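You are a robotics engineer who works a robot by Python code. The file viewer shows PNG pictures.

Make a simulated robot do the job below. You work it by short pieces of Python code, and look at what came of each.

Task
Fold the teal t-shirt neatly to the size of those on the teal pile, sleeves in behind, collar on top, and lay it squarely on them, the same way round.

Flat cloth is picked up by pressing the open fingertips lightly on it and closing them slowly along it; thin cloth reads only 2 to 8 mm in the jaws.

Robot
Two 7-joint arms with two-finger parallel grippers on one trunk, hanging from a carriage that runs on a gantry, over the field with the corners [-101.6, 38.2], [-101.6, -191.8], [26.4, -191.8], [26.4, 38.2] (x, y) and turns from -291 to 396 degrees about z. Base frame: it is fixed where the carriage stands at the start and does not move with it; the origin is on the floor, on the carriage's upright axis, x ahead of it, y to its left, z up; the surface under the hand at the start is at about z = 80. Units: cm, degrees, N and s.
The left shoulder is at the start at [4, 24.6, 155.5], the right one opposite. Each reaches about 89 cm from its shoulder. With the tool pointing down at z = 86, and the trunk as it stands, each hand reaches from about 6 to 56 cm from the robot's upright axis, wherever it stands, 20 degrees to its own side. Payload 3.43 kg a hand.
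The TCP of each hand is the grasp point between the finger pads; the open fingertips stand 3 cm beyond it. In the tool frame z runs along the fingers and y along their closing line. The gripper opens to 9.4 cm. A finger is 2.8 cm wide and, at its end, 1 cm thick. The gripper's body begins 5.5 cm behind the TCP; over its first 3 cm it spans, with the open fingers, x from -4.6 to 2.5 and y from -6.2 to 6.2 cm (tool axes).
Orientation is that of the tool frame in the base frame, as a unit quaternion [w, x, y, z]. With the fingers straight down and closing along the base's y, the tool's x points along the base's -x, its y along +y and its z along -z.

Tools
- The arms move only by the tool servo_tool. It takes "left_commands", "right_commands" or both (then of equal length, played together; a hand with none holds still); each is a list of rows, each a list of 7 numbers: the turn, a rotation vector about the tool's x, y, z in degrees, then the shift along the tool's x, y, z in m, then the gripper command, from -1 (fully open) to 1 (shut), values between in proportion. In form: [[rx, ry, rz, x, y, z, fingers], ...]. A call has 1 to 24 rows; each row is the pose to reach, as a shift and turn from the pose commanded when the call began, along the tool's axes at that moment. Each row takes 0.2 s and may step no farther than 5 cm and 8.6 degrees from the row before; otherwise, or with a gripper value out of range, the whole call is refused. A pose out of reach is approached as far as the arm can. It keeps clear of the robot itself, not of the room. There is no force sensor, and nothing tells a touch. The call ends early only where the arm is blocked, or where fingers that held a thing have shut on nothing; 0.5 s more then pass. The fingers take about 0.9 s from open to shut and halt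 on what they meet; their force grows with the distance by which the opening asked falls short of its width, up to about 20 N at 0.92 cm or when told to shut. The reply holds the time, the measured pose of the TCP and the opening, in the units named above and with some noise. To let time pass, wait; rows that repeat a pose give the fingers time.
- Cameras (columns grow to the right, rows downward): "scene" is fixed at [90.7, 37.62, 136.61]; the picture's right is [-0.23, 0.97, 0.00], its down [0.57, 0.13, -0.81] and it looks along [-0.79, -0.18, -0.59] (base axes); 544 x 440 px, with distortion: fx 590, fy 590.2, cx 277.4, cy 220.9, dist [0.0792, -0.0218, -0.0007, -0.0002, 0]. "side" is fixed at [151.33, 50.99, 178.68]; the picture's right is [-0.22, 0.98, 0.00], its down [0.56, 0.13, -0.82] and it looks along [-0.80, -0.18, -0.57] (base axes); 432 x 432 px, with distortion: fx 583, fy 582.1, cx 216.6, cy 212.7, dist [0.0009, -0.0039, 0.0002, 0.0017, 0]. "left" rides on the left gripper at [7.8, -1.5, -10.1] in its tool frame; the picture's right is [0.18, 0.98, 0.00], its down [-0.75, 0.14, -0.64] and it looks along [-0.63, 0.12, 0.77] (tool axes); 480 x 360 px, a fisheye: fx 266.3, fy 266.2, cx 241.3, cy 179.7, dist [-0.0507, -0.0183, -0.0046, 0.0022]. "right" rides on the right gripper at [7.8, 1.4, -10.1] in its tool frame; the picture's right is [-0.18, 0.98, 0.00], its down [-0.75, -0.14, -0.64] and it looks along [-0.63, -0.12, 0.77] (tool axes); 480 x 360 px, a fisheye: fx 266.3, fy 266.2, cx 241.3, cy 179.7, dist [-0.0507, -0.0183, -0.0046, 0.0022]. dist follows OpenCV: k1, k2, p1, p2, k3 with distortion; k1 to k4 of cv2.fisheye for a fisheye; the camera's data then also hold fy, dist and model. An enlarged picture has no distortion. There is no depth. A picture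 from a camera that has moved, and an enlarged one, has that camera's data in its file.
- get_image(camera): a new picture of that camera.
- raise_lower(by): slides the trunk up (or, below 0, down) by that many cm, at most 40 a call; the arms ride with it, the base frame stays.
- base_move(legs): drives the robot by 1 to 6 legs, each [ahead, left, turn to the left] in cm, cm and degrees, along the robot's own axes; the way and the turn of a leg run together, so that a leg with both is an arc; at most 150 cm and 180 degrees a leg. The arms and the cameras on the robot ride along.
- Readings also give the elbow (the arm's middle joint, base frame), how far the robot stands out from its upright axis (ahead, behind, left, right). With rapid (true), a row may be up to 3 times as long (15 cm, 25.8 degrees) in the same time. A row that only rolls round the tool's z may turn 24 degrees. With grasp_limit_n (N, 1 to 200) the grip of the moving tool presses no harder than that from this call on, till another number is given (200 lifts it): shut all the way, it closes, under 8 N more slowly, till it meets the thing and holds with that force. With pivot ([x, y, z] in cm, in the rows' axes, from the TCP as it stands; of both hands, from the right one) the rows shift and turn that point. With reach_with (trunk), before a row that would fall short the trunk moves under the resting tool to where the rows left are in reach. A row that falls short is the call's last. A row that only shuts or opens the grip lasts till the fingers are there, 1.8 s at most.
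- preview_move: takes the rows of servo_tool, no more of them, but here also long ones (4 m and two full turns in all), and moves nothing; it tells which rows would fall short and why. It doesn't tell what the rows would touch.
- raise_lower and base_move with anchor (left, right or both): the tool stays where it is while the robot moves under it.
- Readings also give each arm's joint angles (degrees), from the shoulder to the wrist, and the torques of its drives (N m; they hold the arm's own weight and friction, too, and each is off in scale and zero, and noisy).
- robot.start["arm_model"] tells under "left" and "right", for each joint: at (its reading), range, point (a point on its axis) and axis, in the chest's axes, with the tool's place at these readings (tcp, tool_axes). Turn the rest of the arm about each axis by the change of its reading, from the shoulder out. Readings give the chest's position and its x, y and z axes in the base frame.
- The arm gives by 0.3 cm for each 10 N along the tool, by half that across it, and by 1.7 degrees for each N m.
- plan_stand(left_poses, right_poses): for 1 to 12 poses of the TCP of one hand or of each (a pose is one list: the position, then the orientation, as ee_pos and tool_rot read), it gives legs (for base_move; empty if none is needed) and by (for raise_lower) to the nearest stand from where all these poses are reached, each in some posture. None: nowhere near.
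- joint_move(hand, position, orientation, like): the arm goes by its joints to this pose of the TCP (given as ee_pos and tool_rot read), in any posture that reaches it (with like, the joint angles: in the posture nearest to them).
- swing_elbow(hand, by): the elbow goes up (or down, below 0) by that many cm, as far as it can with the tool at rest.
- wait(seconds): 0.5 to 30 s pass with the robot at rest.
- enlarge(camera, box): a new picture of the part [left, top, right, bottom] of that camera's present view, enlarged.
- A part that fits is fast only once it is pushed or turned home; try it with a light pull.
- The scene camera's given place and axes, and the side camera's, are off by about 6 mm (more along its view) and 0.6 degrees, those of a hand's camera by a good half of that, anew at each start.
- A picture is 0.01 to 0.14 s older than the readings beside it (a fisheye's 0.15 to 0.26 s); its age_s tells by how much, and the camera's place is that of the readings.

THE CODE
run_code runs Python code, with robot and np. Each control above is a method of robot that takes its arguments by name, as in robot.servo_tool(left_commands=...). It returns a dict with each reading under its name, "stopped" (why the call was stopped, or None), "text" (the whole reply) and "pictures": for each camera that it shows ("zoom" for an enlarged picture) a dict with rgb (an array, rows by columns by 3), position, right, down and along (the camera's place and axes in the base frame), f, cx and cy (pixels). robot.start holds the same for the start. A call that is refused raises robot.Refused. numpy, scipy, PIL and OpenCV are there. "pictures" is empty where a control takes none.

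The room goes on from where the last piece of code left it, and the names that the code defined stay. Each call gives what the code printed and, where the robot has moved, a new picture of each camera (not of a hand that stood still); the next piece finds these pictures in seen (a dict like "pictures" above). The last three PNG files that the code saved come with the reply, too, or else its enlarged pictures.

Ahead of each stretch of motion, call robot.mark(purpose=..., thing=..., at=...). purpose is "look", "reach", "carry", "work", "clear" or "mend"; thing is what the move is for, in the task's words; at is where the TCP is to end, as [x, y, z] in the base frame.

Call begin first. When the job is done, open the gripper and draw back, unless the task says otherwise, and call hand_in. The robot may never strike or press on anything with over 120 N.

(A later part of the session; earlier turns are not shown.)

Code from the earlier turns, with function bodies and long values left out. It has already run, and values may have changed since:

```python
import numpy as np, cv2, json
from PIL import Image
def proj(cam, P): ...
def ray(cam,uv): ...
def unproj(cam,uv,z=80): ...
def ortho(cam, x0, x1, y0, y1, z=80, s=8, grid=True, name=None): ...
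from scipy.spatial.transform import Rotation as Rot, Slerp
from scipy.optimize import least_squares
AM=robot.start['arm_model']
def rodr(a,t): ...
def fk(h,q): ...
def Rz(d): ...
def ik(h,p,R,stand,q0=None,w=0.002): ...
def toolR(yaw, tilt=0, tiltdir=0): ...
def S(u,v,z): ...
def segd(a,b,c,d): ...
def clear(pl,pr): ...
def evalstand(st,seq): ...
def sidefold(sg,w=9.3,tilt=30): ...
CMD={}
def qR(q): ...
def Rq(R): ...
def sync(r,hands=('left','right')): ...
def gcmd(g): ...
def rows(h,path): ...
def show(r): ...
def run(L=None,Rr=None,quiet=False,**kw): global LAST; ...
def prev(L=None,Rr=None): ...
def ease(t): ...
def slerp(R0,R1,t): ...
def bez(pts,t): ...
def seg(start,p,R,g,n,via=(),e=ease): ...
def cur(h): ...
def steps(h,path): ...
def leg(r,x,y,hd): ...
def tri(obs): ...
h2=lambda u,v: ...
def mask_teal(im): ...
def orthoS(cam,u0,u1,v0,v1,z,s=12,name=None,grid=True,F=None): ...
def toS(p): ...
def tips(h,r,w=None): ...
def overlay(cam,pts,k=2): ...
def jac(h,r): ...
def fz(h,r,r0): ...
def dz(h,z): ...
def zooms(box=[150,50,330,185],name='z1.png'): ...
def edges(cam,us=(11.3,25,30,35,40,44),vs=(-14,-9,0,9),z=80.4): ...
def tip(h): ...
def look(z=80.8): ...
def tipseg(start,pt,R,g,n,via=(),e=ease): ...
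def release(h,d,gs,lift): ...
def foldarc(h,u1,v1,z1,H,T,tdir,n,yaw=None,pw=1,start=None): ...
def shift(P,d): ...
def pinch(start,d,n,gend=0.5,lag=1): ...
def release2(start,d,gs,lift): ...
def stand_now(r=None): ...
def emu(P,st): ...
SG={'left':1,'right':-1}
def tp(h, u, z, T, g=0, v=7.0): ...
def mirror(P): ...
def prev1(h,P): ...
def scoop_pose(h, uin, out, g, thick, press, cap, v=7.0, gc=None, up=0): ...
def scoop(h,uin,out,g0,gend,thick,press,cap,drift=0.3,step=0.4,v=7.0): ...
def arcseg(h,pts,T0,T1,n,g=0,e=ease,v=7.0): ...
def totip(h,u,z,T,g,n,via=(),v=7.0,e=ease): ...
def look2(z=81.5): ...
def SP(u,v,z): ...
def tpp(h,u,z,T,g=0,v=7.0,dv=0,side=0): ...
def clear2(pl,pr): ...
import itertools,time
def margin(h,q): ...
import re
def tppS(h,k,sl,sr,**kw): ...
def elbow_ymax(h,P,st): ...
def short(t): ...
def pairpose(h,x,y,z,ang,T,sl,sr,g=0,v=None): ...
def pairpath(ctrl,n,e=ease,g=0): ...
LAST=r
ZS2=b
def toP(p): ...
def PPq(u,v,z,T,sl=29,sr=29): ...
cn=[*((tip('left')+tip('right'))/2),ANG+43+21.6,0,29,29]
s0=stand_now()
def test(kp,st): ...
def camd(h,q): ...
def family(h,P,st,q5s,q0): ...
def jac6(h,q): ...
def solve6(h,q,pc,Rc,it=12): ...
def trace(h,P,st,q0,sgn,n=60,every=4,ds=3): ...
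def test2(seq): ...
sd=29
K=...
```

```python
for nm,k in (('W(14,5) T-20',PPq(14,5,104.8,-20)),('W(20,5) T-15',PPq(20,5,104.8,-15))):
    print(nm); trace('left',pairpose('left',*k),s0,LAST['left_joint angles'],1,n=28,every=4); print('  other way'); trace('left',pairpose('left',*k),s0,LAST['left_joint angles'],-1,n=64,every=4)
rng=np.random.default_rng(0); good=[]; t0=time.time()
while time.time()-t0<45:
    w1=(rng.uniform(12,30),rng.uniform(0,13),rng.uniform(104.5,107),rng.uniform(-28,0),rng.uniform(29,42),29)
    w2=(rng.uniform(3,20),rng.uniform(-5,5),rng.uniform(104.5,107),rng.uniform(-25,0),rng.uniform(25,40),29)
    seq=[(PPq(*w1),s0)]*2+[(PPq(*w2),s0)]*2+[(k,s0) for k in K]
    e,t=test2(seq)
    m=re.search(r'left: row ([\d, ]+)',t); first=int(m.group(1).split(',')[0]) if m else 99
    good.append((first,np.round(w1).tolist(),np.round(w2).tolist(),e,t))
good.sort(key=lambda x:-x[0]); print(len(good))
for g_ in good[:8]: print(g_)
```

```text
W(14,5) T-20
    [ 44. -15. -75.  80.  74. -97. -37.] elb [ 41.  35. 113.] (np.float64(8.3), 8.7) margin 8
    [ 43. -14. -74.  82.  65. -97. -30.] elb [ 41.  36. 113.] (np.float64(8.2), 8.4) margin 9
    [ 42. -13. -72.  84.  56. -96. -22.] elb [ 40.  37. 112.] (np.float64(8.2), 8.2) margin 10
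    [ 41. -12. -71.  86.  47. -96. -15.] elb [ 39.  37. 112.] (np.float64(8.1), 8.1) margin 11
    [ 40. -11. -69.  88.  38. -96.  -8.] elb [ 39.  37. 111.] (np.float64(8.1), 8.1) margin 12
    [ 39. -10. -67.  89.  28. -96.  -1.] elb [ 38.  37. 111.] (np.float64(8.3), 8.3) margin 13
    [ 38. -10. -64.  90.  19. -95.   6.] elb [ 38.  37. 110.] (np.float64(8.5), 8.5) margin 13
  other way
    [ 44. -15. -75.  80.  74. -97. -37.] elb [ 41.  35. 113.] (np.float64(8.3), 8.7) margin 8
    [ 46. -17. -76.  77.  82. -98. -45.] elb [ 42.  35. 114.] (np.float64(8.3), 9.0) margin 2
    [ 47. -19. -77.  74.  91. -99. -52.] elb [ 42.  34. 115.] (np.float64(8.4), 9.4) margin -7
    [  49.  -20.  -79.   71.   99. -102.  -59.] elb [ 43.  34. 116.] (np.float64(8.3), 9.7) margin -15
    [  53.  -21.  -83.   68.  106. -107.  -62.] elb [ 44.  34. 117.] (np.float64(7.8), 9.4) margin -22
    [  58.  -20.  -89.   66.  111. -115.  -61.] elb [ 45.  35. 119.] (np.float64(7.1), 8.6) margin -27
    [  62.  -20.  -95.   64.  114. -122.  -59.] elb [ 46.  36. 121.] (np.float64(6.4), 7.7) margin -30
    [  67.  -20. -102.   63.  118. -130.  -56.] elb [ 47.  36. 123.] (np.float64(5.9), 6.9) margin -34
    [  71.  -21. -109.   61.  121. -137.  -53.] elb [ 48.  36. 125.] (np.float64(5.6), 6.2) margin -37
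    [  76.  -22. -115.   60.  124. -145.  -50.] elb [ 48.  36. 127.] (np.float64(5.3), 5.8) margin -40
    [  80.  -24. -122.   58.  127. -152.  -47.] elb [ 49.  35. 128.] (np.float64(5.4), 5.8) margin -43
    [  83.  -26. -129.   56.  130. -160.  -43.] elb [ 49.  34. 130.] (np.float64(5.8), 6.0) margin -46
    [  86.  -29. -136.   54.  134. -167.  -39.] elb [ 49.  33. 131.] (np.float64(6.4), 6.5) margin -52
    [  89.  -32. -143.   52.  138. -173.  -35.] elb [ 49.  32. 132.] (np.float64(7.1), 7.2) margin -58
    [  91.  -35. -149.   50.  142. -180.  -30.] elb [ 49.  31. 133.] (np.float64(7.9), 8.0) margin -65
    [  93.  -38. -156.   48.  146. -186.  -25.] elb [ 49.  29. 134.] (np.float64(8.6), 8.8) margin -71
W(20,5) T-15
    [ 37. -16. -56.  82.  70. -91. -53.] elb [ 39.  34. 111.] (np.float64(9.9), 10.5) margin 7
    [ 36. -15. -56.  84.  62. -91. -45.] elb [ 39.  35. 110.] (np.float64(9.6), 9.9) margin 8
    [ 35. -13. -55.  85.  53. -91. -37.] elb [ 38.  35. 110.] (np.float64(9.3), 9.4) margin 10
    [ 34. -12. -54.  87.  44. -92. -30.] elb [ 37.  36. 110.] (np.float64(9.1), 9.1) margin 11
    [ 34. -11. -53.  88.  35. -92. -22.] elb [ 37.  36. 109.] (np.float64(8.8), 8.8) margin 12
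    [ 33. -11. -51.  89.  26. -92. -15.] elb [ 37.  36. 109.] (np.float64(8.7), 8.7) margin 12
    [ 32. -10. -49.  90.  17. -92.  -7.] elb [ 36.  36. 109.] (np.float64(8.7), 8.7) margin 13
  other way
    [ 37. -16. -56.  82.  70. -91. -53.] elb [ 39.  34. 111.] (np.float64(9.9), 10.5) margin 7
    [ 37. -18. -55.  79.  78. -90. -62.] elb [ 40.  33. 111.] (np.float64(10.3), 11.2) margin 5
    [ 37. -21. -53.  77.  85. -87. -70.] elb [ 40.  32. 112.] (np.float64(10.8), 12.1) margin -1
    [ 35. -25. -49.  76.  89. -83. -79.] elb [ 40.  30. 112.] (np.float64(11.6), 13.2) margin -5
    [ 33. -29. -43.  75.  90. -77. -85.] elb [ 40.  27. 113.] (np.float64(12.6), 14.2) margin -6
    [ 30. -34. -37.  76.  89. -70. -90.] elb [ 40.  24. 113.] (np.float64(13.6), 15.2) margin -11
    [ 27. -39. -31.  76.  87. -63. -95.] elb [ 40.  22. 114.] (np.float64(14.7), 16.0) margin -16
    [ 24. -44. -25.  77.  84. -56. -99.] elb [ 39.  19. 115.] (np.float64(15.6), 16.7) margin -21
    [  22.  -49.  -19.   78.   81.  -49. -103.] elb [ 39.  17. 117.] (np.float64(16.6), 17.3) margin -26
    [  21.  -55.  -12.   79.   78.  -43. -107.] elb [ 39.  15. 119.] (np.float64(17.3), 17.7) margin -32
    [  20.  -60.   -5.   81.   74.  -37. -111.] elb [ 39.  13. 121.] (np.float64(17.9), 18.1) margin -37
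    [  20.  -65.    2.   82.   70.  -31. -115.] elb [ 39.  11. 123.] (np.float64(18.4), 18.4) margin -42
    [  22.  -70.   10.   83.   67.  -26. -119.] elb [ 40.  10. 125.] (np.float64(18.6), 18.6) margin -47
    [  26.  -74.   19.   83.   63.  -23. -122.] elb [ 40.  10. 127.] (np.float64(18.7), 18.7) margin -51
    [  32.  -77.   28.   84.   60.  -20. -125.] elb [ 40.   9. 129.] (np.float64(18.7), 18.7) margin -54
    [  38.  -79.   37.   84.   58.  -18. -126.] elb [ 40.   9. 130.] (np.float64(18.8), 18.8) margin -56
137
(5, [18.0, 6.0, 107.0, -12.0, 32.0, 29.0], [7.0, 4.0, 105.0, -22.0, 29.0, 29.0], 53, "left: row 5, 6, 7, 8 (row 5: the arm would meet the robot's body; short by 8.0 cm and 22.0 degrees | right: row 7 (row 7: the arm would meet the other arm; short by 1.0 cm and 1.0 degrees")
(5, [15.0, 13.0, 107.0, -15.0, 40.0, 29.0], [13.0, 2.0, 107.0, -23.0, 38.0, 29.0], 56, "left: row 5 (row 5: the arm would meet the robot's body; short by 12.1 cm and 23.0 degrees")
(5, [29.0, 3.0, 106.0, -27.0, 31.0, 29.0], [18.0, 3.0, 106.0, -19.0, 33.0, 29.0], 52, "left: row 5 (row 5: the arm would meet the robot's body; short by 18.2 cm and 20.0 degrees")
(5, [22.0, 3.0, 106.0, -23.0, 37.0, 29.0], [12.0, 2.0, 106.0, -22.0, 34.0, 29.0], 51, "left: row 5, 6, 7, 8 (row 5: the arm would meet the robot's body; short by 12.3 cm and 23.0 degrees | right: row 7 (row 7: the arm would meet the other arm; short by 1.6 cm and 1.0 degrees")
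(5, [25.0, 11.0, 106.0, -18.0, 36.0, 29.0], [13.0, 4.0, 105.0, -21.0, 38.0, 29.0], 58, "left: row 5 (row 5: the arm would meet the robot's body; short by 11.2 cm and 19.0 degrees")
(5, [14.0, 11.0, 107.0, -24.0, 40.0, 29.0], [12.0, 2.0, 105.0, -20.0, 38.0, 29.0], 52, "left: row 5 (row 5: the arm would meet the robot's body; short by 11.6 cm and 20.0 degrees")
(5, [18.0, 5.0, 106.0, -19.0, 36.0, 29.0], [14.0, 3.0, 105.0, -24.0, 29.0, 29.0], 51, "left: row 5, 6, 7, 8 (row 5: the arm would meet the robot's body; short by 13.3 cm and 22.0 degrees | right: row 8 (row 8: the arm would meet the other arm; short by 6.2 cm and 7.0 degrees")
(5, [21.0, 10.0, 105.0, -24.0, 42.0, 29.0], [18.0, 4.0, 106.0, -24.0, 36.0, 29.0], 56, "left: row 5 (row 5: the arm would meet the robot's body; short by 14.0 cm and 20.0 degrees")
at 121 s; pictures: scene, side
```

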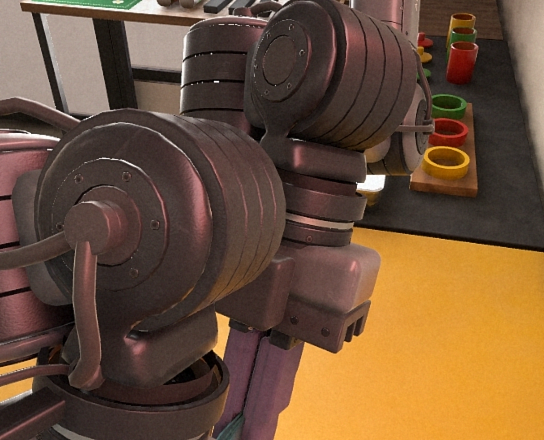

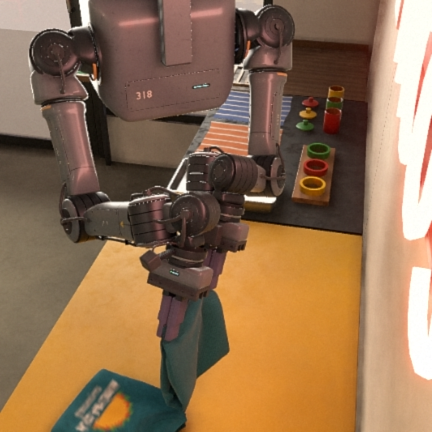

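```python
for uv in ((465,783),(400,760)):
    d=ray(ZS2,[h2(*uv)])[0]; c=ZS2['position']
    for vv in (3.8,5):
        t=(vv-toP(c)[1])/(toP(c+d)[1]-toP(c)[1]); p=c+t*d; print(uv,toP(p).round(1),round(p[2],1))
K1=[PPq(-4.5,0,104,0),PPq(-4,0,102,2),PPq(3,0,101,6),PPq(9,0,97.5,12)]
K2=[PPq(9,0,97.5,12),PPq(15,0,92,20),PPq(17.8,0,87.3,28),PPq(21,0,88,20),PPq(24,0,91,10)]
def ride(k,sa,sb):
    d=Rz(sb[2]-sa[2])@(np.array(k[:3])-np.array([sa[0],sa[1],sa[3]]))+np.array([sb[0],sb[1],sb[3]])
    return [*d,k[3]+sb[2]-sa[2],*k[4:]]
res=[]; t0=time.time()
for y1,hd in itertools.product((-8,-4,0,4),(28,34.2,40)):
  for Tn,fr in ((-15,0.25),(-22,0.3),(-22,0.6)):
    S1=(26.1,y1,hd,135.4); S2=(26.1,{28:18,34.2:14,40:9}[hd],hd,135.4)
    st_=np.array(ride(cn,s0,S1)); tg=np.array(K1[0]); tg2=tg.copy()
    w=st_+(tg-st_)*fr; w[4]=Tn; w[2]=105
    w2=st_+(tg-st_)*(0.5+fr/2); w2[4]=Tn*0.8; w2[2]=105
    seq=[(w,S1),(w2,S1)]+[(k,S1) for k in K1]+[(k,S2) for k in K2]
    print(y1,hd,Tn,fr,toP(st_).round(0),*test2(seq))
```

```text
(465, 783) [22.7  3.8] 88.4
(465, 783) [22.  5.] 86.6
(400, 760) [19.   3.8] 88.2
(400, 760) [18.3  5. ] 86.3
-8 28 -15 0.25 [-3.  5.] 56 left: row 3, 4, 5, 6, 7 (row 3: the arm would meet the robot's body; short by 0.8 cm and 4.0 degrees | right: row 6 (row 6: the arm would meet the other arm; short by 6.0 cm and 5.0 degrees
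-8 28 -22 0.3 [-3.  5.] 56 left: row 1, 3, 4, 5, 6, 7 (row 1: the arm would meet the robot's body; short by 0.5 cm and 5.0 degrees | right: row 6 (row 6: the arm would meet the other arm; short by 6.9 cm and 6.0 degrees
-8 28 -22 0.6 [-3.  5.] 56 left: row 1, 3, 4, 5, 6 (row 1: the arm would meet the robot's body; short by 0.9 cm and 5.0 degrees
-8 34.2 -15 0.25 [2. 8.] 51 left: row 3, 4, 5, 6, 7, 8, 9, 10, 11 (row 3: the arm would meet the robot's body; short by 3.1 cm and 10.0 degrees | right: row 6 (row 6: the arm would meet the other arm; short by 3.0 cm and 2.0 degrees
-8 34.2 -22 0.3 [2. 8.] 51 left: row 1, 3, 4, 5, 6 (row 1: the arm would meet the robot's body; short by 0.5 cm and 3.0 degrees | right: row 6 (row 6: the arm would meet the other arm; short by 4.8 cm and 4.0 degrees
-8 34.2 -22 0.6 [2. 8.] 51 left: row 3, 4, 5, 6 (row 3: the arm would meet the robot's body; short by 1.3 cm and 12.0 degrees
-8 40 -15 0.25 [ 7. 12.] 44 left: row 2, 3, 4, 5, 6, 7, 8, 9, 10, 11 (row 2: the arm would meet the robot's body; short by 0.5 cm and 0.0 degrees
-8 40 -22 0.3 [ 7. 12.] 44 left: row 3, 4, 5, 6, 7, 8, 9, 10 (row 3: the arm would meet the robot's body; short by 4.4 cm and 16.0 degrees | right: row 6 (row 6: the arm would meet the other arm; short by 1.1 cm and 1.0 degrees
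-8 40 -22 0.6 [ 7. 12.] 44 left: row 2, 3, 4, 5, 6, 9, 10 (row 2: the arm would meet the robot's body; short by 0.5 cm and 1.0 degrees | right: row 6 (row 6: the arm would meet the other arm; short by 4.8 cm and 4.0 degrees
-4 28 -15 0.25 [1. 6.] 56 left: row 3, 4, 5, 6, 7 (row 3: the arm would meet the robot's body; short by 1.6 cm and 5.0 degrees | right: row 6 (row 6: the arm would meet the other arm; short by 6.8 cm and 6.0 degrees
-4 28 -22 0.3 [1. 6.] 56 left: row 1, 3, 4, 5, 6 (row 1: the arm would meet the robot's body; short by 0.9 cm and 6.0 degrees | right: row 5 (row 5: the arm would meet the other arm; short by 0.3 cm and 0.0 degrees
-4 28 -22 0.6 [1. 6.] 56 left: row 1, 3, 4, 5, 6 (row 1: the arm would meet the robot's body; short by 1.6 cm and 7.0 degrees | right: row 5 (row 5: the arm would meet the other arm; short by 2.0 cm and 1.0 degrees
-4 34.2 -15 0.25 [6. 9.] 51 left: row 3, 4, 5, 6, 7, 8, 9 (row 3: the arm would meet the robot's body; short by 4.4 cm and 10.0 degrees | right: row 6 (row 6: the arm would meet the other arm; short by 2.3 cm and 2.0 degrees
-4 34.2 -22 0.3 [6. 9.] 51 left: row 1, 3, 4, 5, 6, 7 (row 1: the arm would meet the robot's body; short by 0.9 cm and 4.0 degrees | right: row 6 (row 6: the arm would meet the other arm; short by 4.8 cm and 4.0 degrees
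-4 34.2 -22 0.6 [6. 9.] 51 left: row 3, 4, 5, 6 (row 3: the arm would meet the robot's body; short by 2.0 cm and 15.0 degrees | right: row 5 (row 5: the arm would meet the other arm; short by 1.8 cm and 1.0 degrees
-4 40 -15 0.25 [11. 12.] 44 left: row 2, 3, 4, 5, 6, 7, 8, 9, 10 (row 2: the arm would meet the robot's body; short by 1.2 cm and 1.0 degrees
-4 40 -22 0.3 [11. 12.] 44 left: row 1, 3, 4, 5, 6, 7, 8, 9, 10 (row 1: the arm would meet the robot's body; short by 0.9 cm and 3.0 degrees | right: row 6 (row 6: the arm would meet the other arm; short by 0.3 cm and 0.0 degrees
-4 40 -22 0.6 [11. 12.] 44 left: row 2, 3, 4, 5, 6, 7, 8, 9, 10 (row 2: the arm would meet the robot's body; short by 1.5 cm and 2.0 degrees | right: row 6 (row 6: the arm would meet the other arm; short by 3.5 cm and 3.0 degrees
0 28 -15 0.25 [5. 7.] 56 left: row 3, 4, 5, 6 (row 3: the arm would meet the robot's body; short by 2.8 cm and 7.0 degrees | right: row 6 (row 6: the arm would meet the other arm; short by 6.5 cm and 5.0 degrees
0 28 -22 0.3 [5. 7.] 56 left: row 1, 3, 4, 5, 6 (row 1: the arm would meet the robot's body; short by 1.3 cm and 6.0 degrees | right: row 5 (row 5: the arm would meet the other arm; short by 1.5 cm and 1.0 degrees
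0 28 -22 0.6 [5. 7.] 56 left: row 1, 3, 4, 5 (row 1: the arm would meet the robot's body; short by 2.6 cm and 8.0 degrees
0 34.2 -15 0.25 [10. 10.] 51 left: row 3, 4, 5, 6, 7, 8, 9 (row 3: the arm would meet the robot's body; short by 6.0 cm and 11.0 degrees | right: row 6 (row 6: the arm would meet the other arm; short by 1.5 cm and 1.0 degrees
0 34.2 -22 0.3 [10. 10.] 51 left: row 1, 3, 4, 5, 6 (row 1: the arm would meet the robot's body; short by 1.4 cm and 5.0 degrees | right: row 6 (row 6: the arm would meet the other arm; short by 6.2 cm and 5.0 degrees
0 34.2 -22 0.6 [10. 10.] 51 left: row 3, 4, 5, 6 (row 3: the arm would meet the robot's body; short by 3.0 cm and 18.0 degrees | right: row 5 (row 5: the arm would meet the other arm; short by 2.9 cm and 2.0 degrees
0 40 -15 0.25 [15. 13.] 44 left: row 2, 3, 4, 5, 6, 7, 8, 9, 10 (row 2: the arm would meet the robot's body; short by 2.0 cm and 1.0 degrees | right: row 9 (row 9: the arm would meet the other arm; short by 0.7 cm and 1.0 degrees
0 40 -22 0.3 [15. 13.] 44 left: row 1, 3, 4, 5, 6, 7, 8, 9, 10 (row 1: the arm would meet the robot's body; short by 1.4 cm and 4.0 degrees | right: row 9 (row 9: the arm would meet the other arm; short by 3.4 cm and 5.0 degrees
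0 40 -22 0.6 [15. 13.] 44 left: row 2, 3, 4, 5, 6, 7, 8, 9, 10 (row 2: the arm would meet the robot's body; short by 3.0 cm and 3.0 degrees | right: row 6 (row 6: the arm would meet the other arm; short by 1.5 cm and 1.0 degrees
4 28 -15 0.25 [9. 8.] 56 left: row 3, 4, 5, 6 (row 3: the arm would meet the robot's body; short by 4.5 cm and 8.0 degrees | right: row 6 (row 6: the arm would meet the other arm; short by 6.3 cm and 5.0 degrees
4 28 -22 0.3 [9. 8.] 56 left: row 1, 3, 4, 5, 6 (row 1: the arm would meet the robot's body; short by 1.8 cm and 7.0 degrees | right: row 5 (row 5: the arm would meet the other arm; short by 2.4 cm and 1.0 degrees
4 28 -22 0.6 [9. 8.] 56 left: row 1, 3, 4, 5 (row 1: the arm would meet the robot's body; short by 3.6 cm and 8.0 degrees | right: row 5 (row 5: the arm would meet the other arm; short by 5.0 cm and 3.0 degrees
4 34.2 -15 0.25 [14. 11.] 51 left: row 2, 3, 4, 5, 6, 7, 8, 9, 10 (row 2: the arm would meet the robot's body; short by 0.6 cm and 0.0 degrees | right: row 9 (row 9: the arm would meet the other arm; short by 2.7 cm and 4.0 degrees
4 34.2 -22 0.3 [14. 11.] 51 left: row 1, 3, 4, 5, 6 (row 1: the arm would meet the robot's body; short by 2.0 cm and 6.0 degrees | right: row 6 (row 6: the arm would meet the other arm; short by 5.9 cm and 5.0 degrees
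4 34.2 -22 0.6 [14. 11.] 51 left: row 2, 3, 4, 5, 6 (row 2: the arm would meet the robot's body; short by 1.8 cm and 2.0 degrees | right: row 5 (row 5: the arm would meet the other arm; short by 0.6 cm and 0.0 degrees
4 40 -15 0.25 [18. 14.] 48 left: row 2, 3, 4, 5, 6, 7, 8, 9, 10 (row 2: the arm would meet the robot's body; short by 3.1 cm and 1.0 degrees | right: row 9 (row 9: the arm would meet the other arm; short by 1.2 cm and 2.0 degrees
4 40 -22 0.3 [18. 14.] 45 left: row 1, 2, 3, 4, 5, 6, 7, 8, 9, 10 (row 1: the arm would meet the robot's body; short by 2.0 cm and 5.0 degrees | right: row 9 (row 9: the arm would meet the other arm; short by 4.6 cm and 6.0 degrees
4 40 -22 0.6 [18. 14.] 44 left: row 2, 3, 4, 5, 6, 7, 8, 9, 10 (row 2: the arm would meet the robot's body; short by 4.7 cm and 4.0 degrees | right: row 8 (row 8: the arm would meet the other arm; short by 0.6 cm and 0.0 degrees
at 121 s; pictures: scene, side
```

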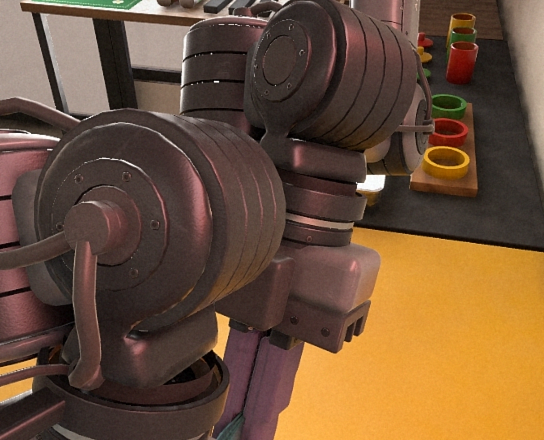

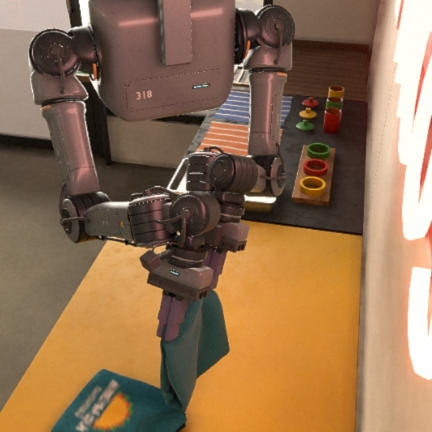

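```python
for k in [(20,5,104.8,-15),(20,5,104.8,-18),(19,3,104.8,-20),(22,3,104.8,-18),(18,2,104.8,-22),(24,2,104.8,-18)]:
    P=pairpath([cn,PPq(*k)],8)
    print(k,short(robot.preview_move(left_commands=rows('left',P['left']),right_commands=rows('right',P['right']))['text']))
    trace('left',pairpose('left',*PPq(*k)),s0,LAST['left_joint angles'],1,n=61,every=10)
```

```text
(20, 5, 104.8, -15) every row is in reach
    [ 37. -16. -56.  82.  70. -91. -53.] elb [ 39.  34. 111.] (np.float64(9.9), 10.5) margin 7
    [ 35. -13. -55.  86.  49. -92. -34.] elb [ 38.  36. 110.] (np.float64(9.2), 9.2) margin 10
    [ 33. -11. -51.  89.  26. -92. -15.] elb [ 37.  36. 109.] (np.float64(8.7), 8.7) margin 12
    [ 32. -10. -46.  91.   3. -92.   4.] elb [ 36.  37. 109.] (np.float64(8.9), 8.9) margin 13
    [ 32. -11. -41.  90. -20. -92.  22.] elb [ 36.  36. 109.] (np.float64(9.7), 9.7) margin 12
    [ 34. -13. -37.  87. -43. -92.  40.] elb [ 37.  36. 110.] (np.float64(11.0), 11.0) margin 10
    [ 37. -14. -34.  83. -65. -91.  60.] elb [ 39.  36. 111.] (np.float64(12.1), 12.6) margin 9
(20, 5, 104.8, -18) every row is in reach
    [ 39. -15. -61.  81.  71. -91. -50.] elb [ 40.  35. 111.] (np.float64(9.7), 10.2) margin 8
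    [ 37. -11. -59.  86.  50. -92. -30.] elb [ 38.  37. 110.] (np.float64(9.0), 9.0) margin 12
    [ 35.  -9. -55.  89.  27. -92. -11.] elb [ 37.  38. 109.] (np.float64(8.6), 8.6) margin 14
    [ 34.  -8. -51.  90.   4. -92.   7.] elb [ 36.  38. 109.] (np.float64(9.0), 9.0) margin 15
    [ 34.  -9. -45.  90. -19. -92.  25.] elb [ 37.  38. 109.] (np.float64(9.9), 9.9) margin 14
    [ 36. -11. -41.  87. -42. -92.  44.] elb [ 38.  37. 110.] (np.float64(11.2), 11.2) margin 12
    [ 39. -13. -37.  83. -64. -92.  63.] elb [ 39.  37. 111.] (np.float64(12.3), 12.8) margin 10
(19, 3, 104.8, -20) every row is in reach
    [ 39. -19. -60.  75.  71. -87. -49.] elb [ 41.  33. 112.] (np.float64(10.2), 10.6) margin 4
    [ 39. -14. -61.  80.  50. -90. -28.] elb [ 40.  35. 111.] (np.float64(9.2), 9.2) margin 9
    [ 38. -11. -58.  83.  28. -91.  -9.] elb [ 39.  37. 111.] (np.float64(8.8), 8.8) margin 12
    [ 38. -10. -54.  85.   5. -91.  10.] elb [ 38.  38. 111.] (np.float64(9.2), 9.2) margin 13
    [ 38. -11. -50.  84. -18. -91.  28.] elb [ 39.  38. 111.] (np.float64(10.3), 10.3) margin 12
    [ 40. -12. -46.  82. -40. -90.  47.] elb [ 40.  38. 112.] (np.float64(11.7), 11.7) margin 11
    [ 44. -14. -44.  77. -62. -89.  67.] elb [ 41.  38. 114.] (np.float64(13.1), 13.4) margin 9
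(22, 3, 104.8, -18) every row is in reach
    [ 37. -21. -51.  75.  68. -84. -55.] elb [ 40.  32. 112.] (np.float64(11.0), 11.4) margin 2
    [ 37. -15. -53.  80.  49. -88. -35.] elb [ 39.  35. 111.] (np.float64(9.8), 9.8) margin 8
    [ 36. -12. -51.  83.  27. -89. -15.] elb [ 38.  36. 110.] (np.float64(9.1), 9.1) margin 11
    [ 36. -10. -48.  85.   4. -89.   4.] elb [ 38.  37. 110.] (np.float64(9.3), 9.3) margin 13
    [ 37. -10. -44.  84. -19. -89.  23.] elb [ 38.  38. 110.] (np.float64(10.1), 10.1) margin 13
    [ 40. -11. -40.  81. -41. -88.  43.] elb [ 39.  38. 112.] (np.float64(11.6), 11.6) margin 12
    [ 44. -12. -40.  77. -62. -86.  63.] elb [ 41.  39. 114.] (np.float64(13.1), 13.4) margin 11
(18, 2, 104.8, -22) left: row 8 (row 8: the arm would meet the robot's body; short by 0.9 cm and 2.0 degrees
    [ 40. -22. -62.  71.  71. -86. -46.] elb [ 41.  32. 113.] (np.float64(10.3), 10.6) margin 1
    [ 41. -16. -64.  76.  51. -90. -26.] elb [ 41.  35. 112.] (np.float64(9.2), 9.2) margin 7
    [ 41. -13. -62.  80.  29. -91.  -6.] elb [ 40.  36. 112.] (np.float64(8.9), 8.9) margin 10
    [ 40. -11. -58.  82.   6. -91.  13.] elb [ 39.  37. 112.] (np.float64(9.4), 9.4) margin 12
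    [ 41. -12. -53.  81. -17. -91.  31.] elb [ 40.  38. 112.] (np.float64(10.5), 10.5) margin 11
    [ 43. -13. -50.  79. -39. -90.  51.] elb [ 41.  38. 113.] (np.float64(12.0), 12.0) margin 10
    [ 47. -15. -48.  74. -61. -88.  71.] elb [ 42.  38. 115.] (np.float64(13.5), 13.7) margin 8
(24, 2, 104.8, -18) left: row 4, 5, 6, 7, 8 (row 4: the arm would meet the robot's body; short by 0.7 cm and 1.0 degrees
    [ 37. -24. -44.  72.  65. -80. -59.] elb [ 41.  31. 112.] (np.float64(11.8), 12.1) margin -1
    [ 37. -17. -48.  76.  47. -85. -38.] elb [ 40.  34. 111.] (np.float64(10.3), 10.3) margin 6
    [ 37. -13. -47.  80.  26. -87. -17.] elb [ 39.  36. 111.] (np.float64(9.4), 9.4) margin 10
    [ 37. -11. -45.  81.   3. -87.   2.] elb [ 38.  37. 111.] (np.float64(9.5), 9.5) margin 12
    [ 39. -11. -41.  81. -19. -87.  22.] elb [ 39.  38. 111.] (np.float64(10.3), 10.3) margin 12
    [ 42. -11. -39.  78. -41. -86.  42.] elb [ 40.  39. 112.] (np.float64(11.8), 11.8) margin 12
    [ 48. -10. -41.  73. -61. -82.  63.] elb [ 42.  40. 115.] (np.float64(13.5), 13.7) margin 13
at 121 s; pictures: scene, side
```

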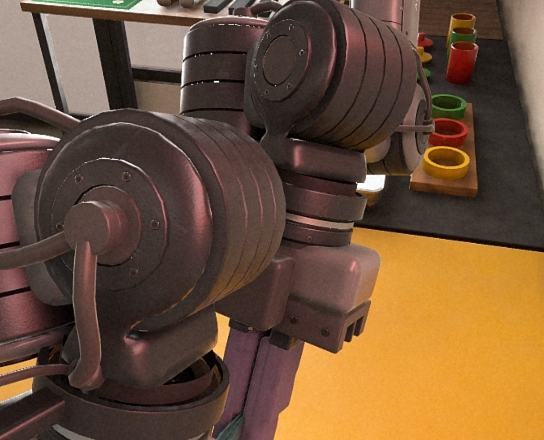

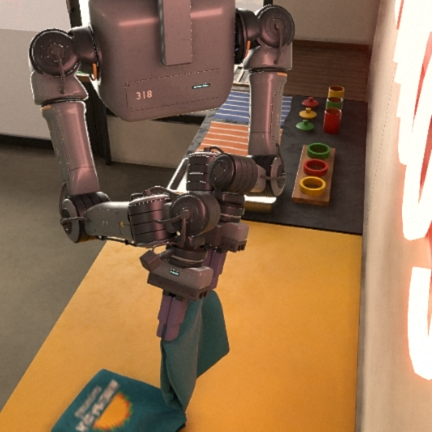

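```python
VG=7.1
cW=PPq(20,5,105,-18)
P=pairpath([cn,cW],8)
robot.mark(purpose='carry',thing='folded teal t-shirt, over the teal pile',at=[float(x) for x in P['left'][-1][0]])
r=run(P['left'],P['right'])
assert not r['stopped']
r=robot.swing_elbow(hand='left',by=-4); LAST=r; show(r)
K=[PPq(8,1,105,-12),PPq(-1,0,104,-3),PPq(3,0,101,3),PPq(10,0,96,10),PPq(15,0,91,18),PPq(17.8,0,87.3,22),PPq(21,0,88,14)]
s0=stand_now(); print(s0)
print(*test2([(k,s0) for k in K]))
```

```text
left [77.36, 29.33, 107.46] err [-0.04  0.11 -0.04] [-0.1 -0.1  0. ] w 0.67 q [38.8, -14.0, -60.4, 81.9, 67.3, -91.7, -45.6] tq [16.22, -10.45, 3.13, 7.1, -0.17, 0.43, -0.1] elb [39.3, 35.5, 111.2]
right [91.24, 26.2, 107.38] err [-0.03  0.03 -0.12] [-0.4  0.   0.1] w 0.58 q [28.8, 5.8, -3.1, 95.6, -42.9, -92.4, -93.9] tq [17.87, 1.28, 1.23, 8.04, 0.77, 0.32, 0.07] elb [60.8, -0.3, 107.4]
t 122.7 stopped None base [25.87, 9.75, 34.4] chest [26.07, 9.83, 135.4]
left [77.35, 29.28, 107.43] err [-0.05  0.06 -0.07] [-0.1 -0.1  0. ] w 0.67 q [36.0, -9.5, -56.6, 88.2, 34.2, -92.1, -16.9] tq [16.59, -9.69, 3.13, 7.13, 0.22, 0.32, -0.09] elb [37.3, 37.4, 109.7]
right [91.19, 26.17, 107.4] err [-0.08  0.   -0.1 ] [-0.3  0.  -0. ] w 0.58 q [28.8, 5.8, -3.2, 95.7, -42.9, -92.5, -93.9] tq [17.72, 1.15, 1.7, 7.78, 0.62, 0.4, 0.0] elb [60.7, -0.3, 107.4]
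t 124.1 stopped None base [25.87, 9.75, 34.4] chest [26.06, 9.82, 135.42]
(26.06, 9.82, np.float64(34.19542312493892), 135.42)
47 left: row 1, 2 (row 1: the arm would meet the robot's body; short by 4.0 cm and 2.0 degrees
at 124 s; pictures: scene, right, left, side
```

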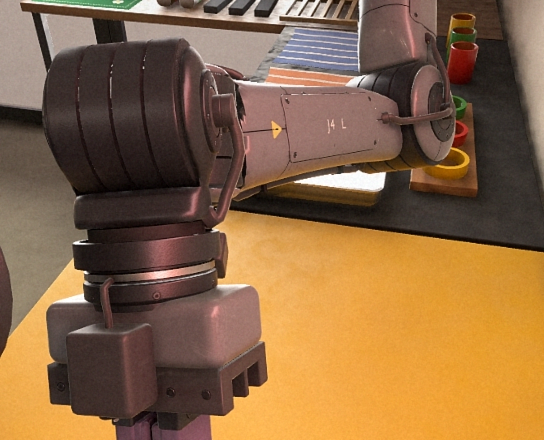

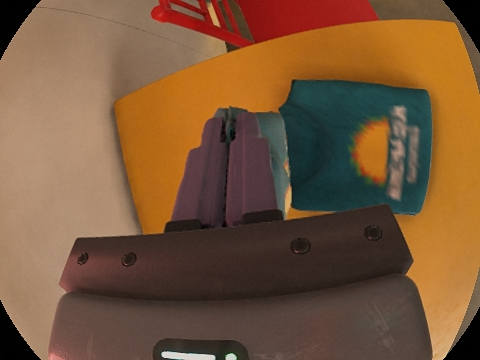

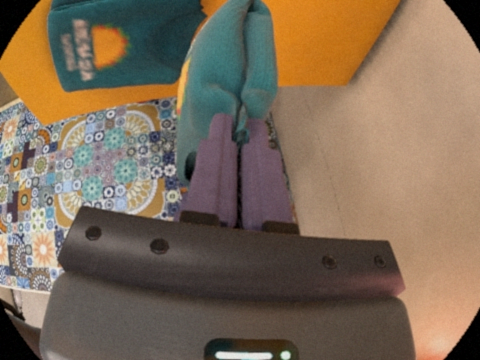

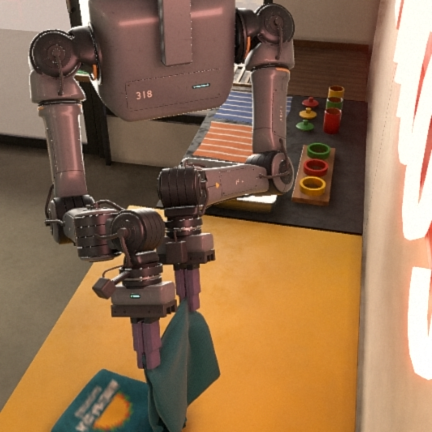

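```python
K1=[PPq(-3.5,0,104,-3),PPq(-3,0,102,0),PPq(3,0,101,4),PPq(9,0,97.5,10)]
K2=[PPq(15,0,92,18),PPq(17.8,0,87.3,24),PPq(21,0,88,16)]
for w1,w2 in [((20,0,105,-18),(10,0,105,-15)),((22,-1,105,-20),(10,-1,105,-18)),((18,1,105,-22),(8,0,105,-20)),((20,0,104.5,-14),(10,0,104.5,-8))]:
    seq=[(PPq(*w1),s0)]*2+[(PPq(*w2),s0)]+[(k,s0) for k in K1+K2]
    print(w1,w2,*test2(seq))
for y1,hd in itertools.product((4,0,-4),(28,34.2)):
    S1=(26.1,y1,hd,135.4); S2=(26.1,{28:16,34.2:12}[hd],hd,135.4)
    st_=np.array(ride(cW,s0,S1)); tg=np.array(K1[0])
    w=st_+(tg-st_)*0.3; w[:2]=SP(toP(w)[0],0,0)[:2]; w[4]=-18
    seq=[(w,S1)]*2+[(k,S1) for k in K1]+[(k,S2) for k in K1[-1:]+K2]
    print(y1,hd,toP(st_).round(0),*test2(seq))
```

```text
(20, 0, 105, -18) (10, 0, 105, -15) 48 left: row 4, 5 (row 4: the arm would meet the robot's body; short by 12.9 cm and 12.0 degrees
(22, -1, 105, -20) (10, -1, 105, -18) 47 left: row 3, 4, 5 (row 3: the arm would meet the robot's body; short by 1.0 cm and 0.0 degrees
(18, 1, 105, -22) (8, 0, 105, -20) 47 left: row 3, 4, 5, 6, 7, 8 (row 3: the arm would meet the robot's body; short by 2.3 cm and 0.0 degrees | right: row 7 (row 7: the arm would meet the other arm; short by 1.2 cm and 1.0 degrees
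(20, 0, 104.5, -14) (10, 0, 104.5, -8) 48 left: row 4, 5 (row 4: the arm would meet the robot's body; short by 12.1 cm and 4.0 degrees
4 28 [8. 1.] 53 left: row 3, 4, 5, 6 (row 3: the arm would meet the robot's body; short by 5.0 cm and 8.0 degrees | right: row 6 (row 6: the arm would meet the other arm; short by 6.8 cm and 6.0 degrees
4 34.2 [14.  4.] 48 left: row 3 (row 3: the arm would meet the robot's body; short by 7.8 cm and 10.0 degrees
0 28 [ 4. -0.] 53 left: row 3, 4, 5 (row 3: the arm would meet the robot's body; short by 2.4 cm and 6.0 degrees
0 34.2 [10.  3.] 48 left: row 3 (row 3: the arm would meet the robot's body; short by 4.2 cm and 7.0 degrees
-4 28 [ 0. -1.] 53 left: row 3, 4, 5, 6 (row 3: the arm would meet the robot's body; short by 0.8 cm and 4.0 degrees
-4 34.2 [7. 2.] 48 every row is in reach
at 125 s; pictures: scene, side
```

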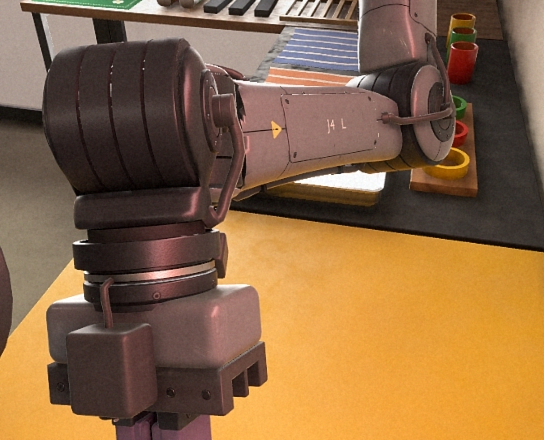

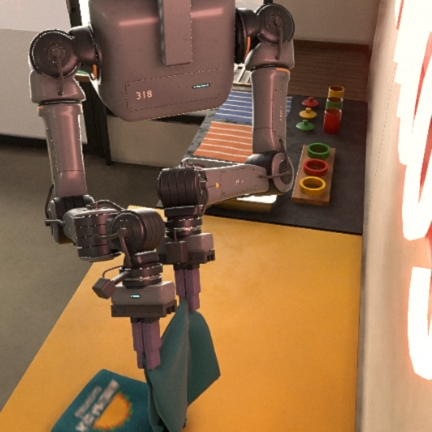

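```python
robot.mark(purpose='carry',thing='folded teal t-shirt, to the fold end of the teal pile',at=[float(x) for x in pairpose('left',*PPq(-3.5,0,104,-3))[0]])
r=robot.base_move(legs=[leg(LAST,25.9,-5.5,34.4)]); LAST=r; sync(r); show(r)
s0=stand_now(); print(s0)
def curpair(T,sl=29,sr=29):
    a,b=tip('left'),tip('right'); d=a-b
    return [*((a+b)/2),np.degrees(np.arctan2(d[1],d[0]))-90,T,sl,sr]
cn=curpair(-18); print(cn,toP(np.array(cn[:3])),np.linalg.norm(tip('left')-tip('right')))
for via in (PPq(3,-1,105,-20),PPq(2,-1,105,-14),PPq(4,-2,105,-22)):
    P=pairpath([cn,via,PPq(-3.5,0,104,-3)],9)
    P2=pairpath([PPq(-3.5,0,104,-3),PPq(-3.5,0,101.5,0),PPq(3,0,101,5),PPq(8,0,97.8,10)],12)
    print(short(robot.preview_move(left_commands=rows('left',P['left']+P2['left']),right_commands=rows('right',P['right']+P2['right']))['text']))
```

```text
left [77.26, 14.08, 107.4] err [0. 0. 0.] [0. 0. 0.] w 0.67 q [35.9, -9.5, -56.5, 88.2, 34.2, -92.0, -17.0] tq [17.47, -9.65, 3.13, 7.12, 0.25, 0.27, -0.01] elb [37.2, 22.1, 109.7]
right [91.12, 10.98, 107.4] err [0. 0. 0.] [0. 0. 0.] w 0.58 q [28.8, 5.8, -3.2, 95.7, -42.9, -92.4, -93.9] tq [17.66, 0.37, 1.63, 8.01, 0.54, 0.5, -0.02] elb [60.7, -15.5, 107.4]
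t 126.8 stopped None base [25.84, -5.49, 34.2] chest [26.0, -5.44, 135.42]
(26.0, -5.44, np.float64(34.286016224640846), 135.42)
[np.float64(85.73987733693147), np.float64(13.126962290750154), np.float64(104.90171597439627), np.float64(77.32200632623795), -18, 29, 29] [5.14797156 1.88136816] 14.199904903106178
every row is in reach
every row is in reach
every row is in reach
at 127 s; pictures: scene, right, left, side
```

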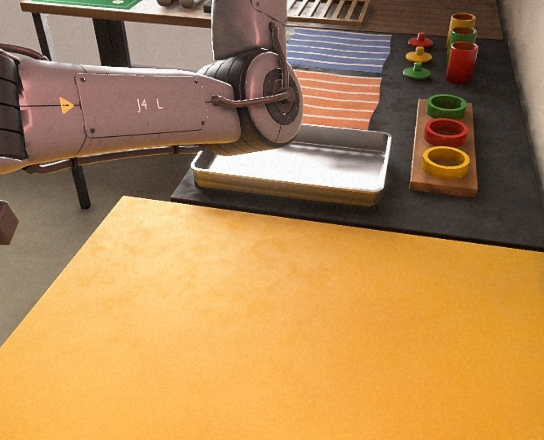

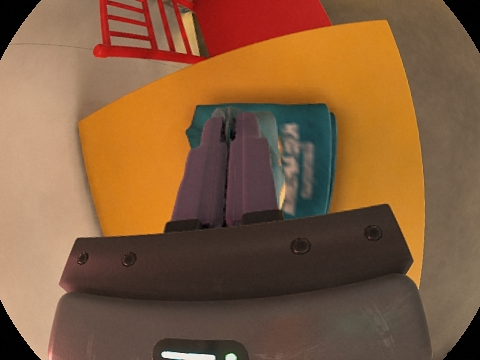

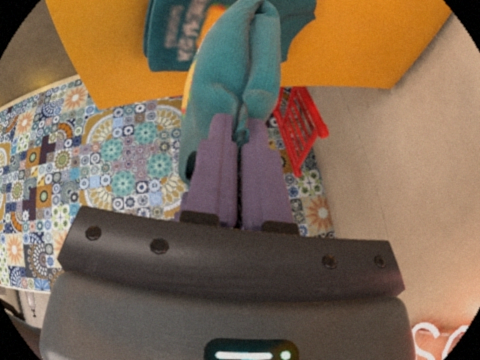

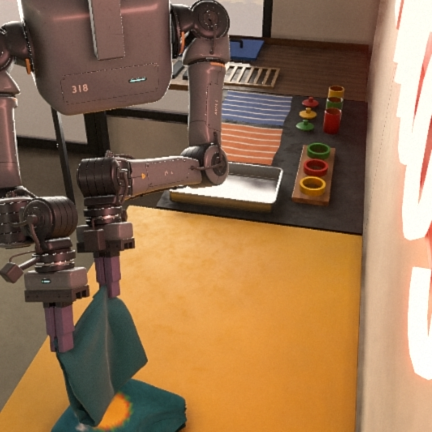

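```python
cH=PPq(-3.5,0,104,-3)
P=pairpath([cn,PPq(2,-1,105,-14),cH],8)
r=run(P['left'],P['right'])
def look3():
    s=robot.enlarge(camera='side',box=[10,262,190,432])['pictures']['zoom']
    Image.fromarray(cv2.resize(s['rgb'],None,fx=2,fy=2,interpolation=cv2.INTER_CUBIC)).save('z1.png')
    l=robot.enlarge(camera='left',box=[110,0,410,225])['pictures']['zoom']; rr=robot.enlarge(camera='right',box=[110,0,410,225])['pictures']['zoom']
    Image.fromarray(cv2.resize(np.hstack([l['rgb'],rr['rgb']]),None,fx=1.5,fy=1.5,interpolation=cv2.INTER_CUBIC)).save('z2.png')
    return s,l,rr
V=look3()
```

```text
!! time: 131.7
left_ee_pos: [78.47, 11.75, 107.18]
left_tool_rot: [0.258, 0.072, 0.959, 0.094]
left_gripper_width: 0.64
left_joint angles: [35.7, -15.5, -54.8, 83.2, 42.9, -91.3, -27.3]
left_joint torques: [16.25, -11.06, 2.37, 7.5, -0.04, 0.37, 0.0]
left_elbow: [38.5, 19.0, 109.9]
right_ee_pos: [92.08, 8.24, 107.37]
right_tool_rot: [-0.09, 0.958, -0.075, 0.26]
right_gripper_width: 0.58
right_joint angles: [29.1, 5.3, 0.5, 96.3, -44.5, -97.0, -95.6]
right_joint torques: [17.55, 1.03, 1.36, 7.47, 0.52, 0.44, 0.0]
right_elbow: [60.8, -15.3, 106.8]
left joints allow a turn about the tool's z of: [170.0, -10.0]
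right joints allow a turn about the tool's z of: [150.0, -100.0]
trunk travel left (down, up): [-50.1, 28.0]
robot x, y, heading: [25.84, -5.53, 34.2]
stands out: [65.0, 9.0, 32.0, 34.0]
chest position: [26.02, -5.45, 134.77]
chest axes: [[0.8261, 0.5636, 0.0001], [-0.5636, 0.8261, -0.0002], [-0.0002, 0.0001, 1.0]]
stopped in row 5 (left hand): the arm was blocked (arm near the robot's body); the commanded pose is now the measured one
left [78.47, 11.75, 107.18] err [1.14 5.79 0.56] [ 9.8 -1.9  5.6] w 0.64 q [35.7, -15.5, -54.8, 83.2, 42.9, -91.3, -27.3] tq [16.25, -11.06, 2.37, 7.5, -0.04, 0.37, 0.0] elb [38.5, 19.0, 109.9]
right [92.08, 8.24, 107.37] err [0.88 5.33 0.75] [ 9.4 -2.1  5.1] w 0.58 q [29.1, 5.3, 0.5, 96.3, -44.5, -97.0, -95.6] tq [17.55, 1.03, 1.36, 7.47, 0.52, 0.44, 0.0] elb [60.8, -15.3, 106.8]
t 131.7 stopped stopped in row 5 (left hand): the arm was blocked (arm near the robot's body); the commanded pose is now the measured one base [25.84, -5.53, 34.2] chest [26.02, -5.45, 134.77]
at 133 s; pictures: scene, right, left, side, z1.png, z2.png
```

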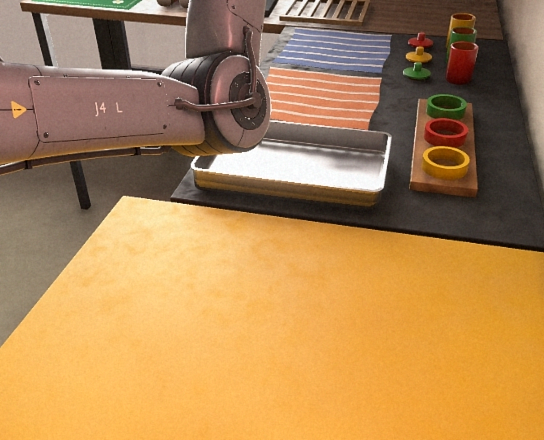

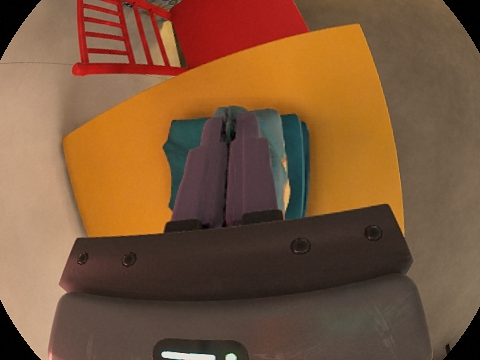

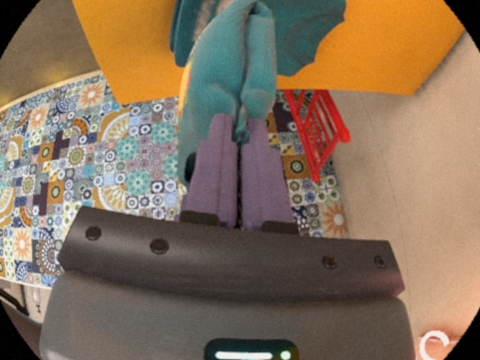

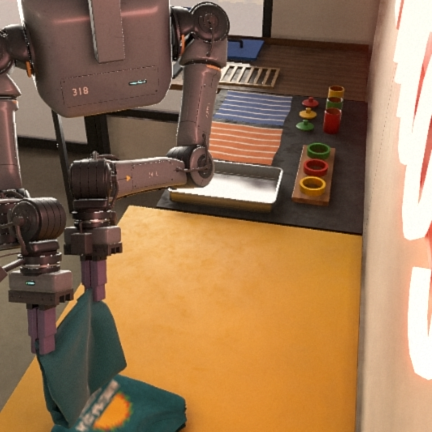

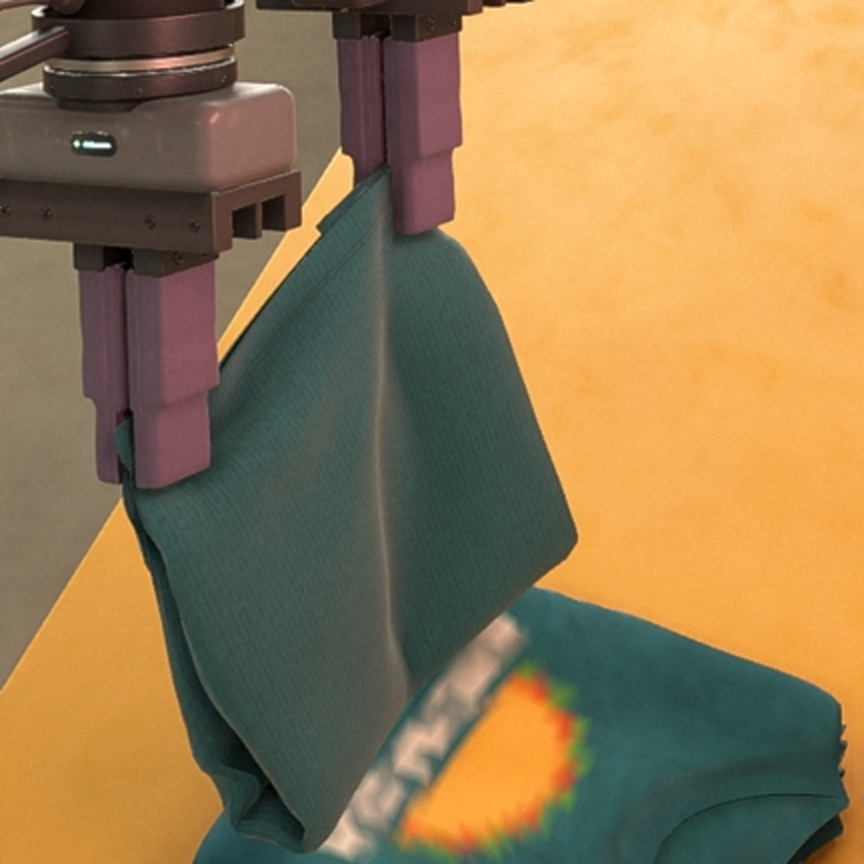

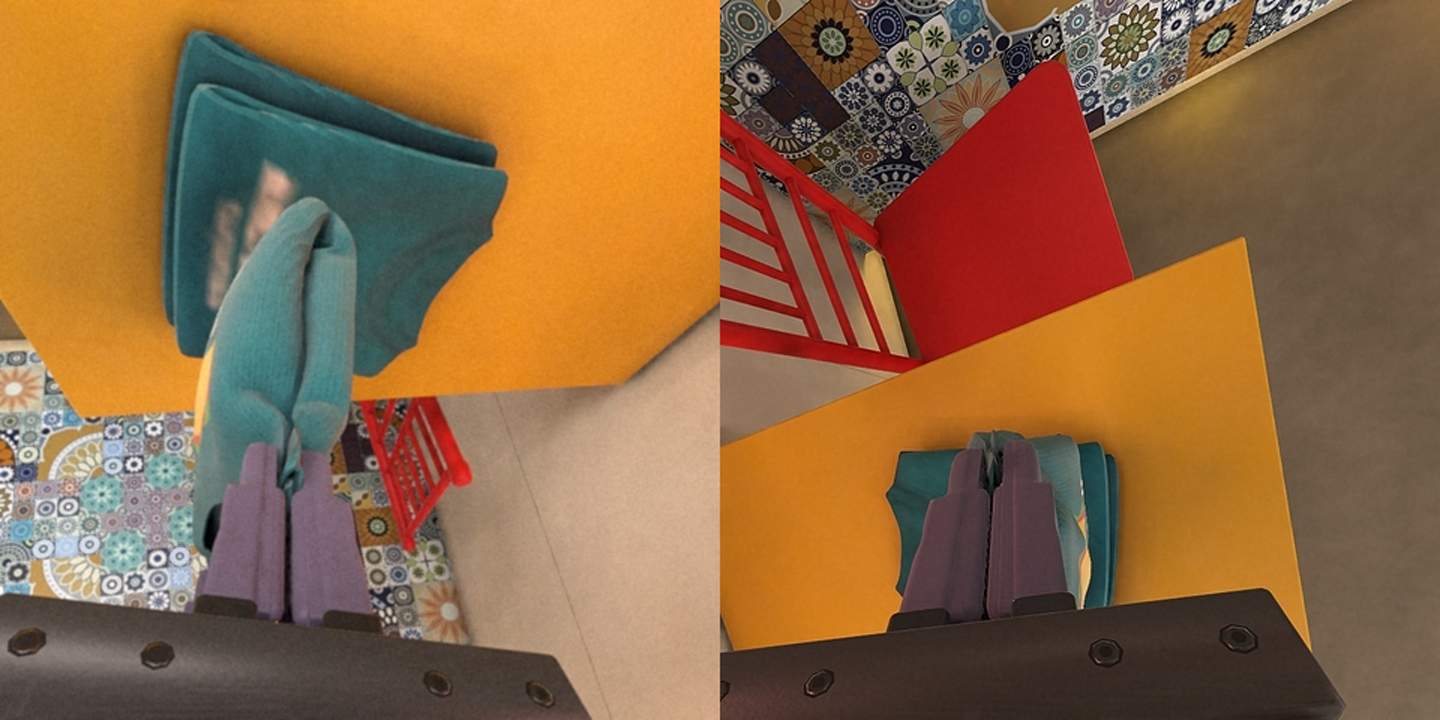

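```python
sync(LAST); s0=stand_now()
s_,l_,r_=V
h15=lambda u,v:((u+0.5)/1.5-0.5,(v+0.5)/1.5-0.5)
p,e=tri([(l_,h15(340,212)),(s_,h2(577,540))]); print('near hem-side corner',toP(p).round(1),p[2],e)
for uv in ((310,848),(225,825),(410,695)):
    d=ray(s_,[h2(*uv)])[0]; c=s_['position']
    for z in (86,87,88):
        pp=c+d*(z-c[2])/d[2]; print(uv,z,toP(pp).round(1))
for uv in ((305,198),):
    d=ray(l_,[h15(*uv)])[0]; c=l_['position']
    for z in (86,87,88):
        pp=c+d*(z-c[2])/d[2]; print('left apex',z,toP(pp).round(1))
for h in SG:
    zt=-CMD[h][1][:,2]; eu=SP(1,0,0)-SP(0,0,0); ev=SP(0,1,0)-SP(0,0,0)
    print(h,toP(tip(h)).round(2),tip(h)[2].round(2),'T',np.degrees(np.arcsin(zt@eu)).round(1),'side',np.degrees(np.arctan2(zt@ev,zt[2])).round(1))
```

```text
near hem-side corner [7.9 8.1] 88.69 [0.39, 0.39]
(310, 848) 86 [ 5.6 -6.8]
(310, 848) 87 [ 6.1 -7.3]
(310, 848) 88 [ 6.7 -7.8]
(225, 825) 86 [ 2.  -7.3]
(225, 825) 87 [ 2.6 -7.8]
(225, 825) 88 [ 3.2 -8.4]
(410, 695) 86 [5.  0.6]
(410, 695) 87 [5.5 0. ]
(410, 695) 88 [ 6.1 -0.6]
left apex 86 [6.5 6.6]
left apex 87 [6.1 7.2]
left apex 88 [5.8 7.7]
left [2.99 7.29] 104.63 T -14.4 side 28.7
right [ 2.46 -6.77] 104.82 T -13.9 side 29.1
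at 133 s; pictures: none, as the robot has not moved
```

```python
def fixq5(h,P,st,q5,q0):
    bx,by,hd,cz=st; Rb=Rz(hd); pc=Rb.T@(P[0]-np.array([bx,by,cz])); Rc=Rb.T@P[1]; q=np.array(q0,float)
    def f(x):
        t,Rt,_=fk(h,np.r_[x[:4],q5,x[4:]]); return np.r_[t-pc,Rot.from_matrix(Rt@Rc.T).as_rotvec()*30]
    s=least_squares(f,np.r_[q[:4],q[5:]],max_nfev=60); return np.r_[s.x[:4],q5,s.x[4:]],np.linalg.norm(s.fun)
S1=(26.0,-13.2,s0[2],s0[3])
cn=curpair(-14.2); c1=ride(cn,s0,S1); print(toP(np.array(c1[:3])))
ctrl=[c1,PPq(-2.8,0,101.3,-14),PPq(0.5,0,101.8,-12),PPq(5,0,100,-8)]
for f in (0,0.2,0.4,0.6,0.8,1):
    k=bez(ctrl,f); o=[]
    for q5 in (45,20,0):
        q,e=fixq5('left',pairpose('left',*k),S1,q5,LAST['left_joint angles']); o.append((q[[0,1,5]].round(0).tolist(),float(camd('left',q)[0])))
    print(toP(k[:3]).round(1),k[2].round(1),k[4].round(0),o)
P=pairpath(ctrl,12)
print(short(robot.preview_move(left_commands=rows('left',emu(P['left'],S1)),right_commands=rows('right',emu(P['right'],S1)))['text']))
```

```text
[-4.85028008 -1.38754646]
[-4.9 -1.4] 104.7 -14.0 [([34.0, -16.0, -90.0], 9.3), ([33.0, -14.0, -91.0], 8.8), ([33.0, -13.0, -91.0], 9.0)]
[-3.5 -0.7] 103.1 -14.0 [([32.0, -15.0, -88.0], 9.7), ([31.0, -12.0, -89.0], 9.0), ([31.0, -12.0, -89.0], 9.2)]
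[-1.8 -0.3] 102.1 -13.0 [([30.0, -15.0, -87.0], 10.0), ([30.0, -12.0, -88.0], 9.2), ([30.0, -11.0, -88.0], 9.4)]
[ 0.2 -0.1] 101.5 -12.0 [([29.0, -17.0, -85.0], 10.5), ([28.0, -13.0, -86.0], 9.5), ([29.0, -12.0, -87.0], 9.4)]
[ 2.4 -0. ] 100.9 -10.0 [([28.0, -19.0, -83.0], 11.1), ([27.0, -15.0, -85.0], 9.8), ([28.0, -13.0, -85.0], 9.5)]
[5. 0.] 100.0 -8.0 [([28.0, -23.0, -81.0], 11.9), ([27.0, -17.0, -83.0], 10.3), ([27.0, -15.0, -84.0], 9.8)]
every row is in reach
at 134 s; pictures: scene, side
```

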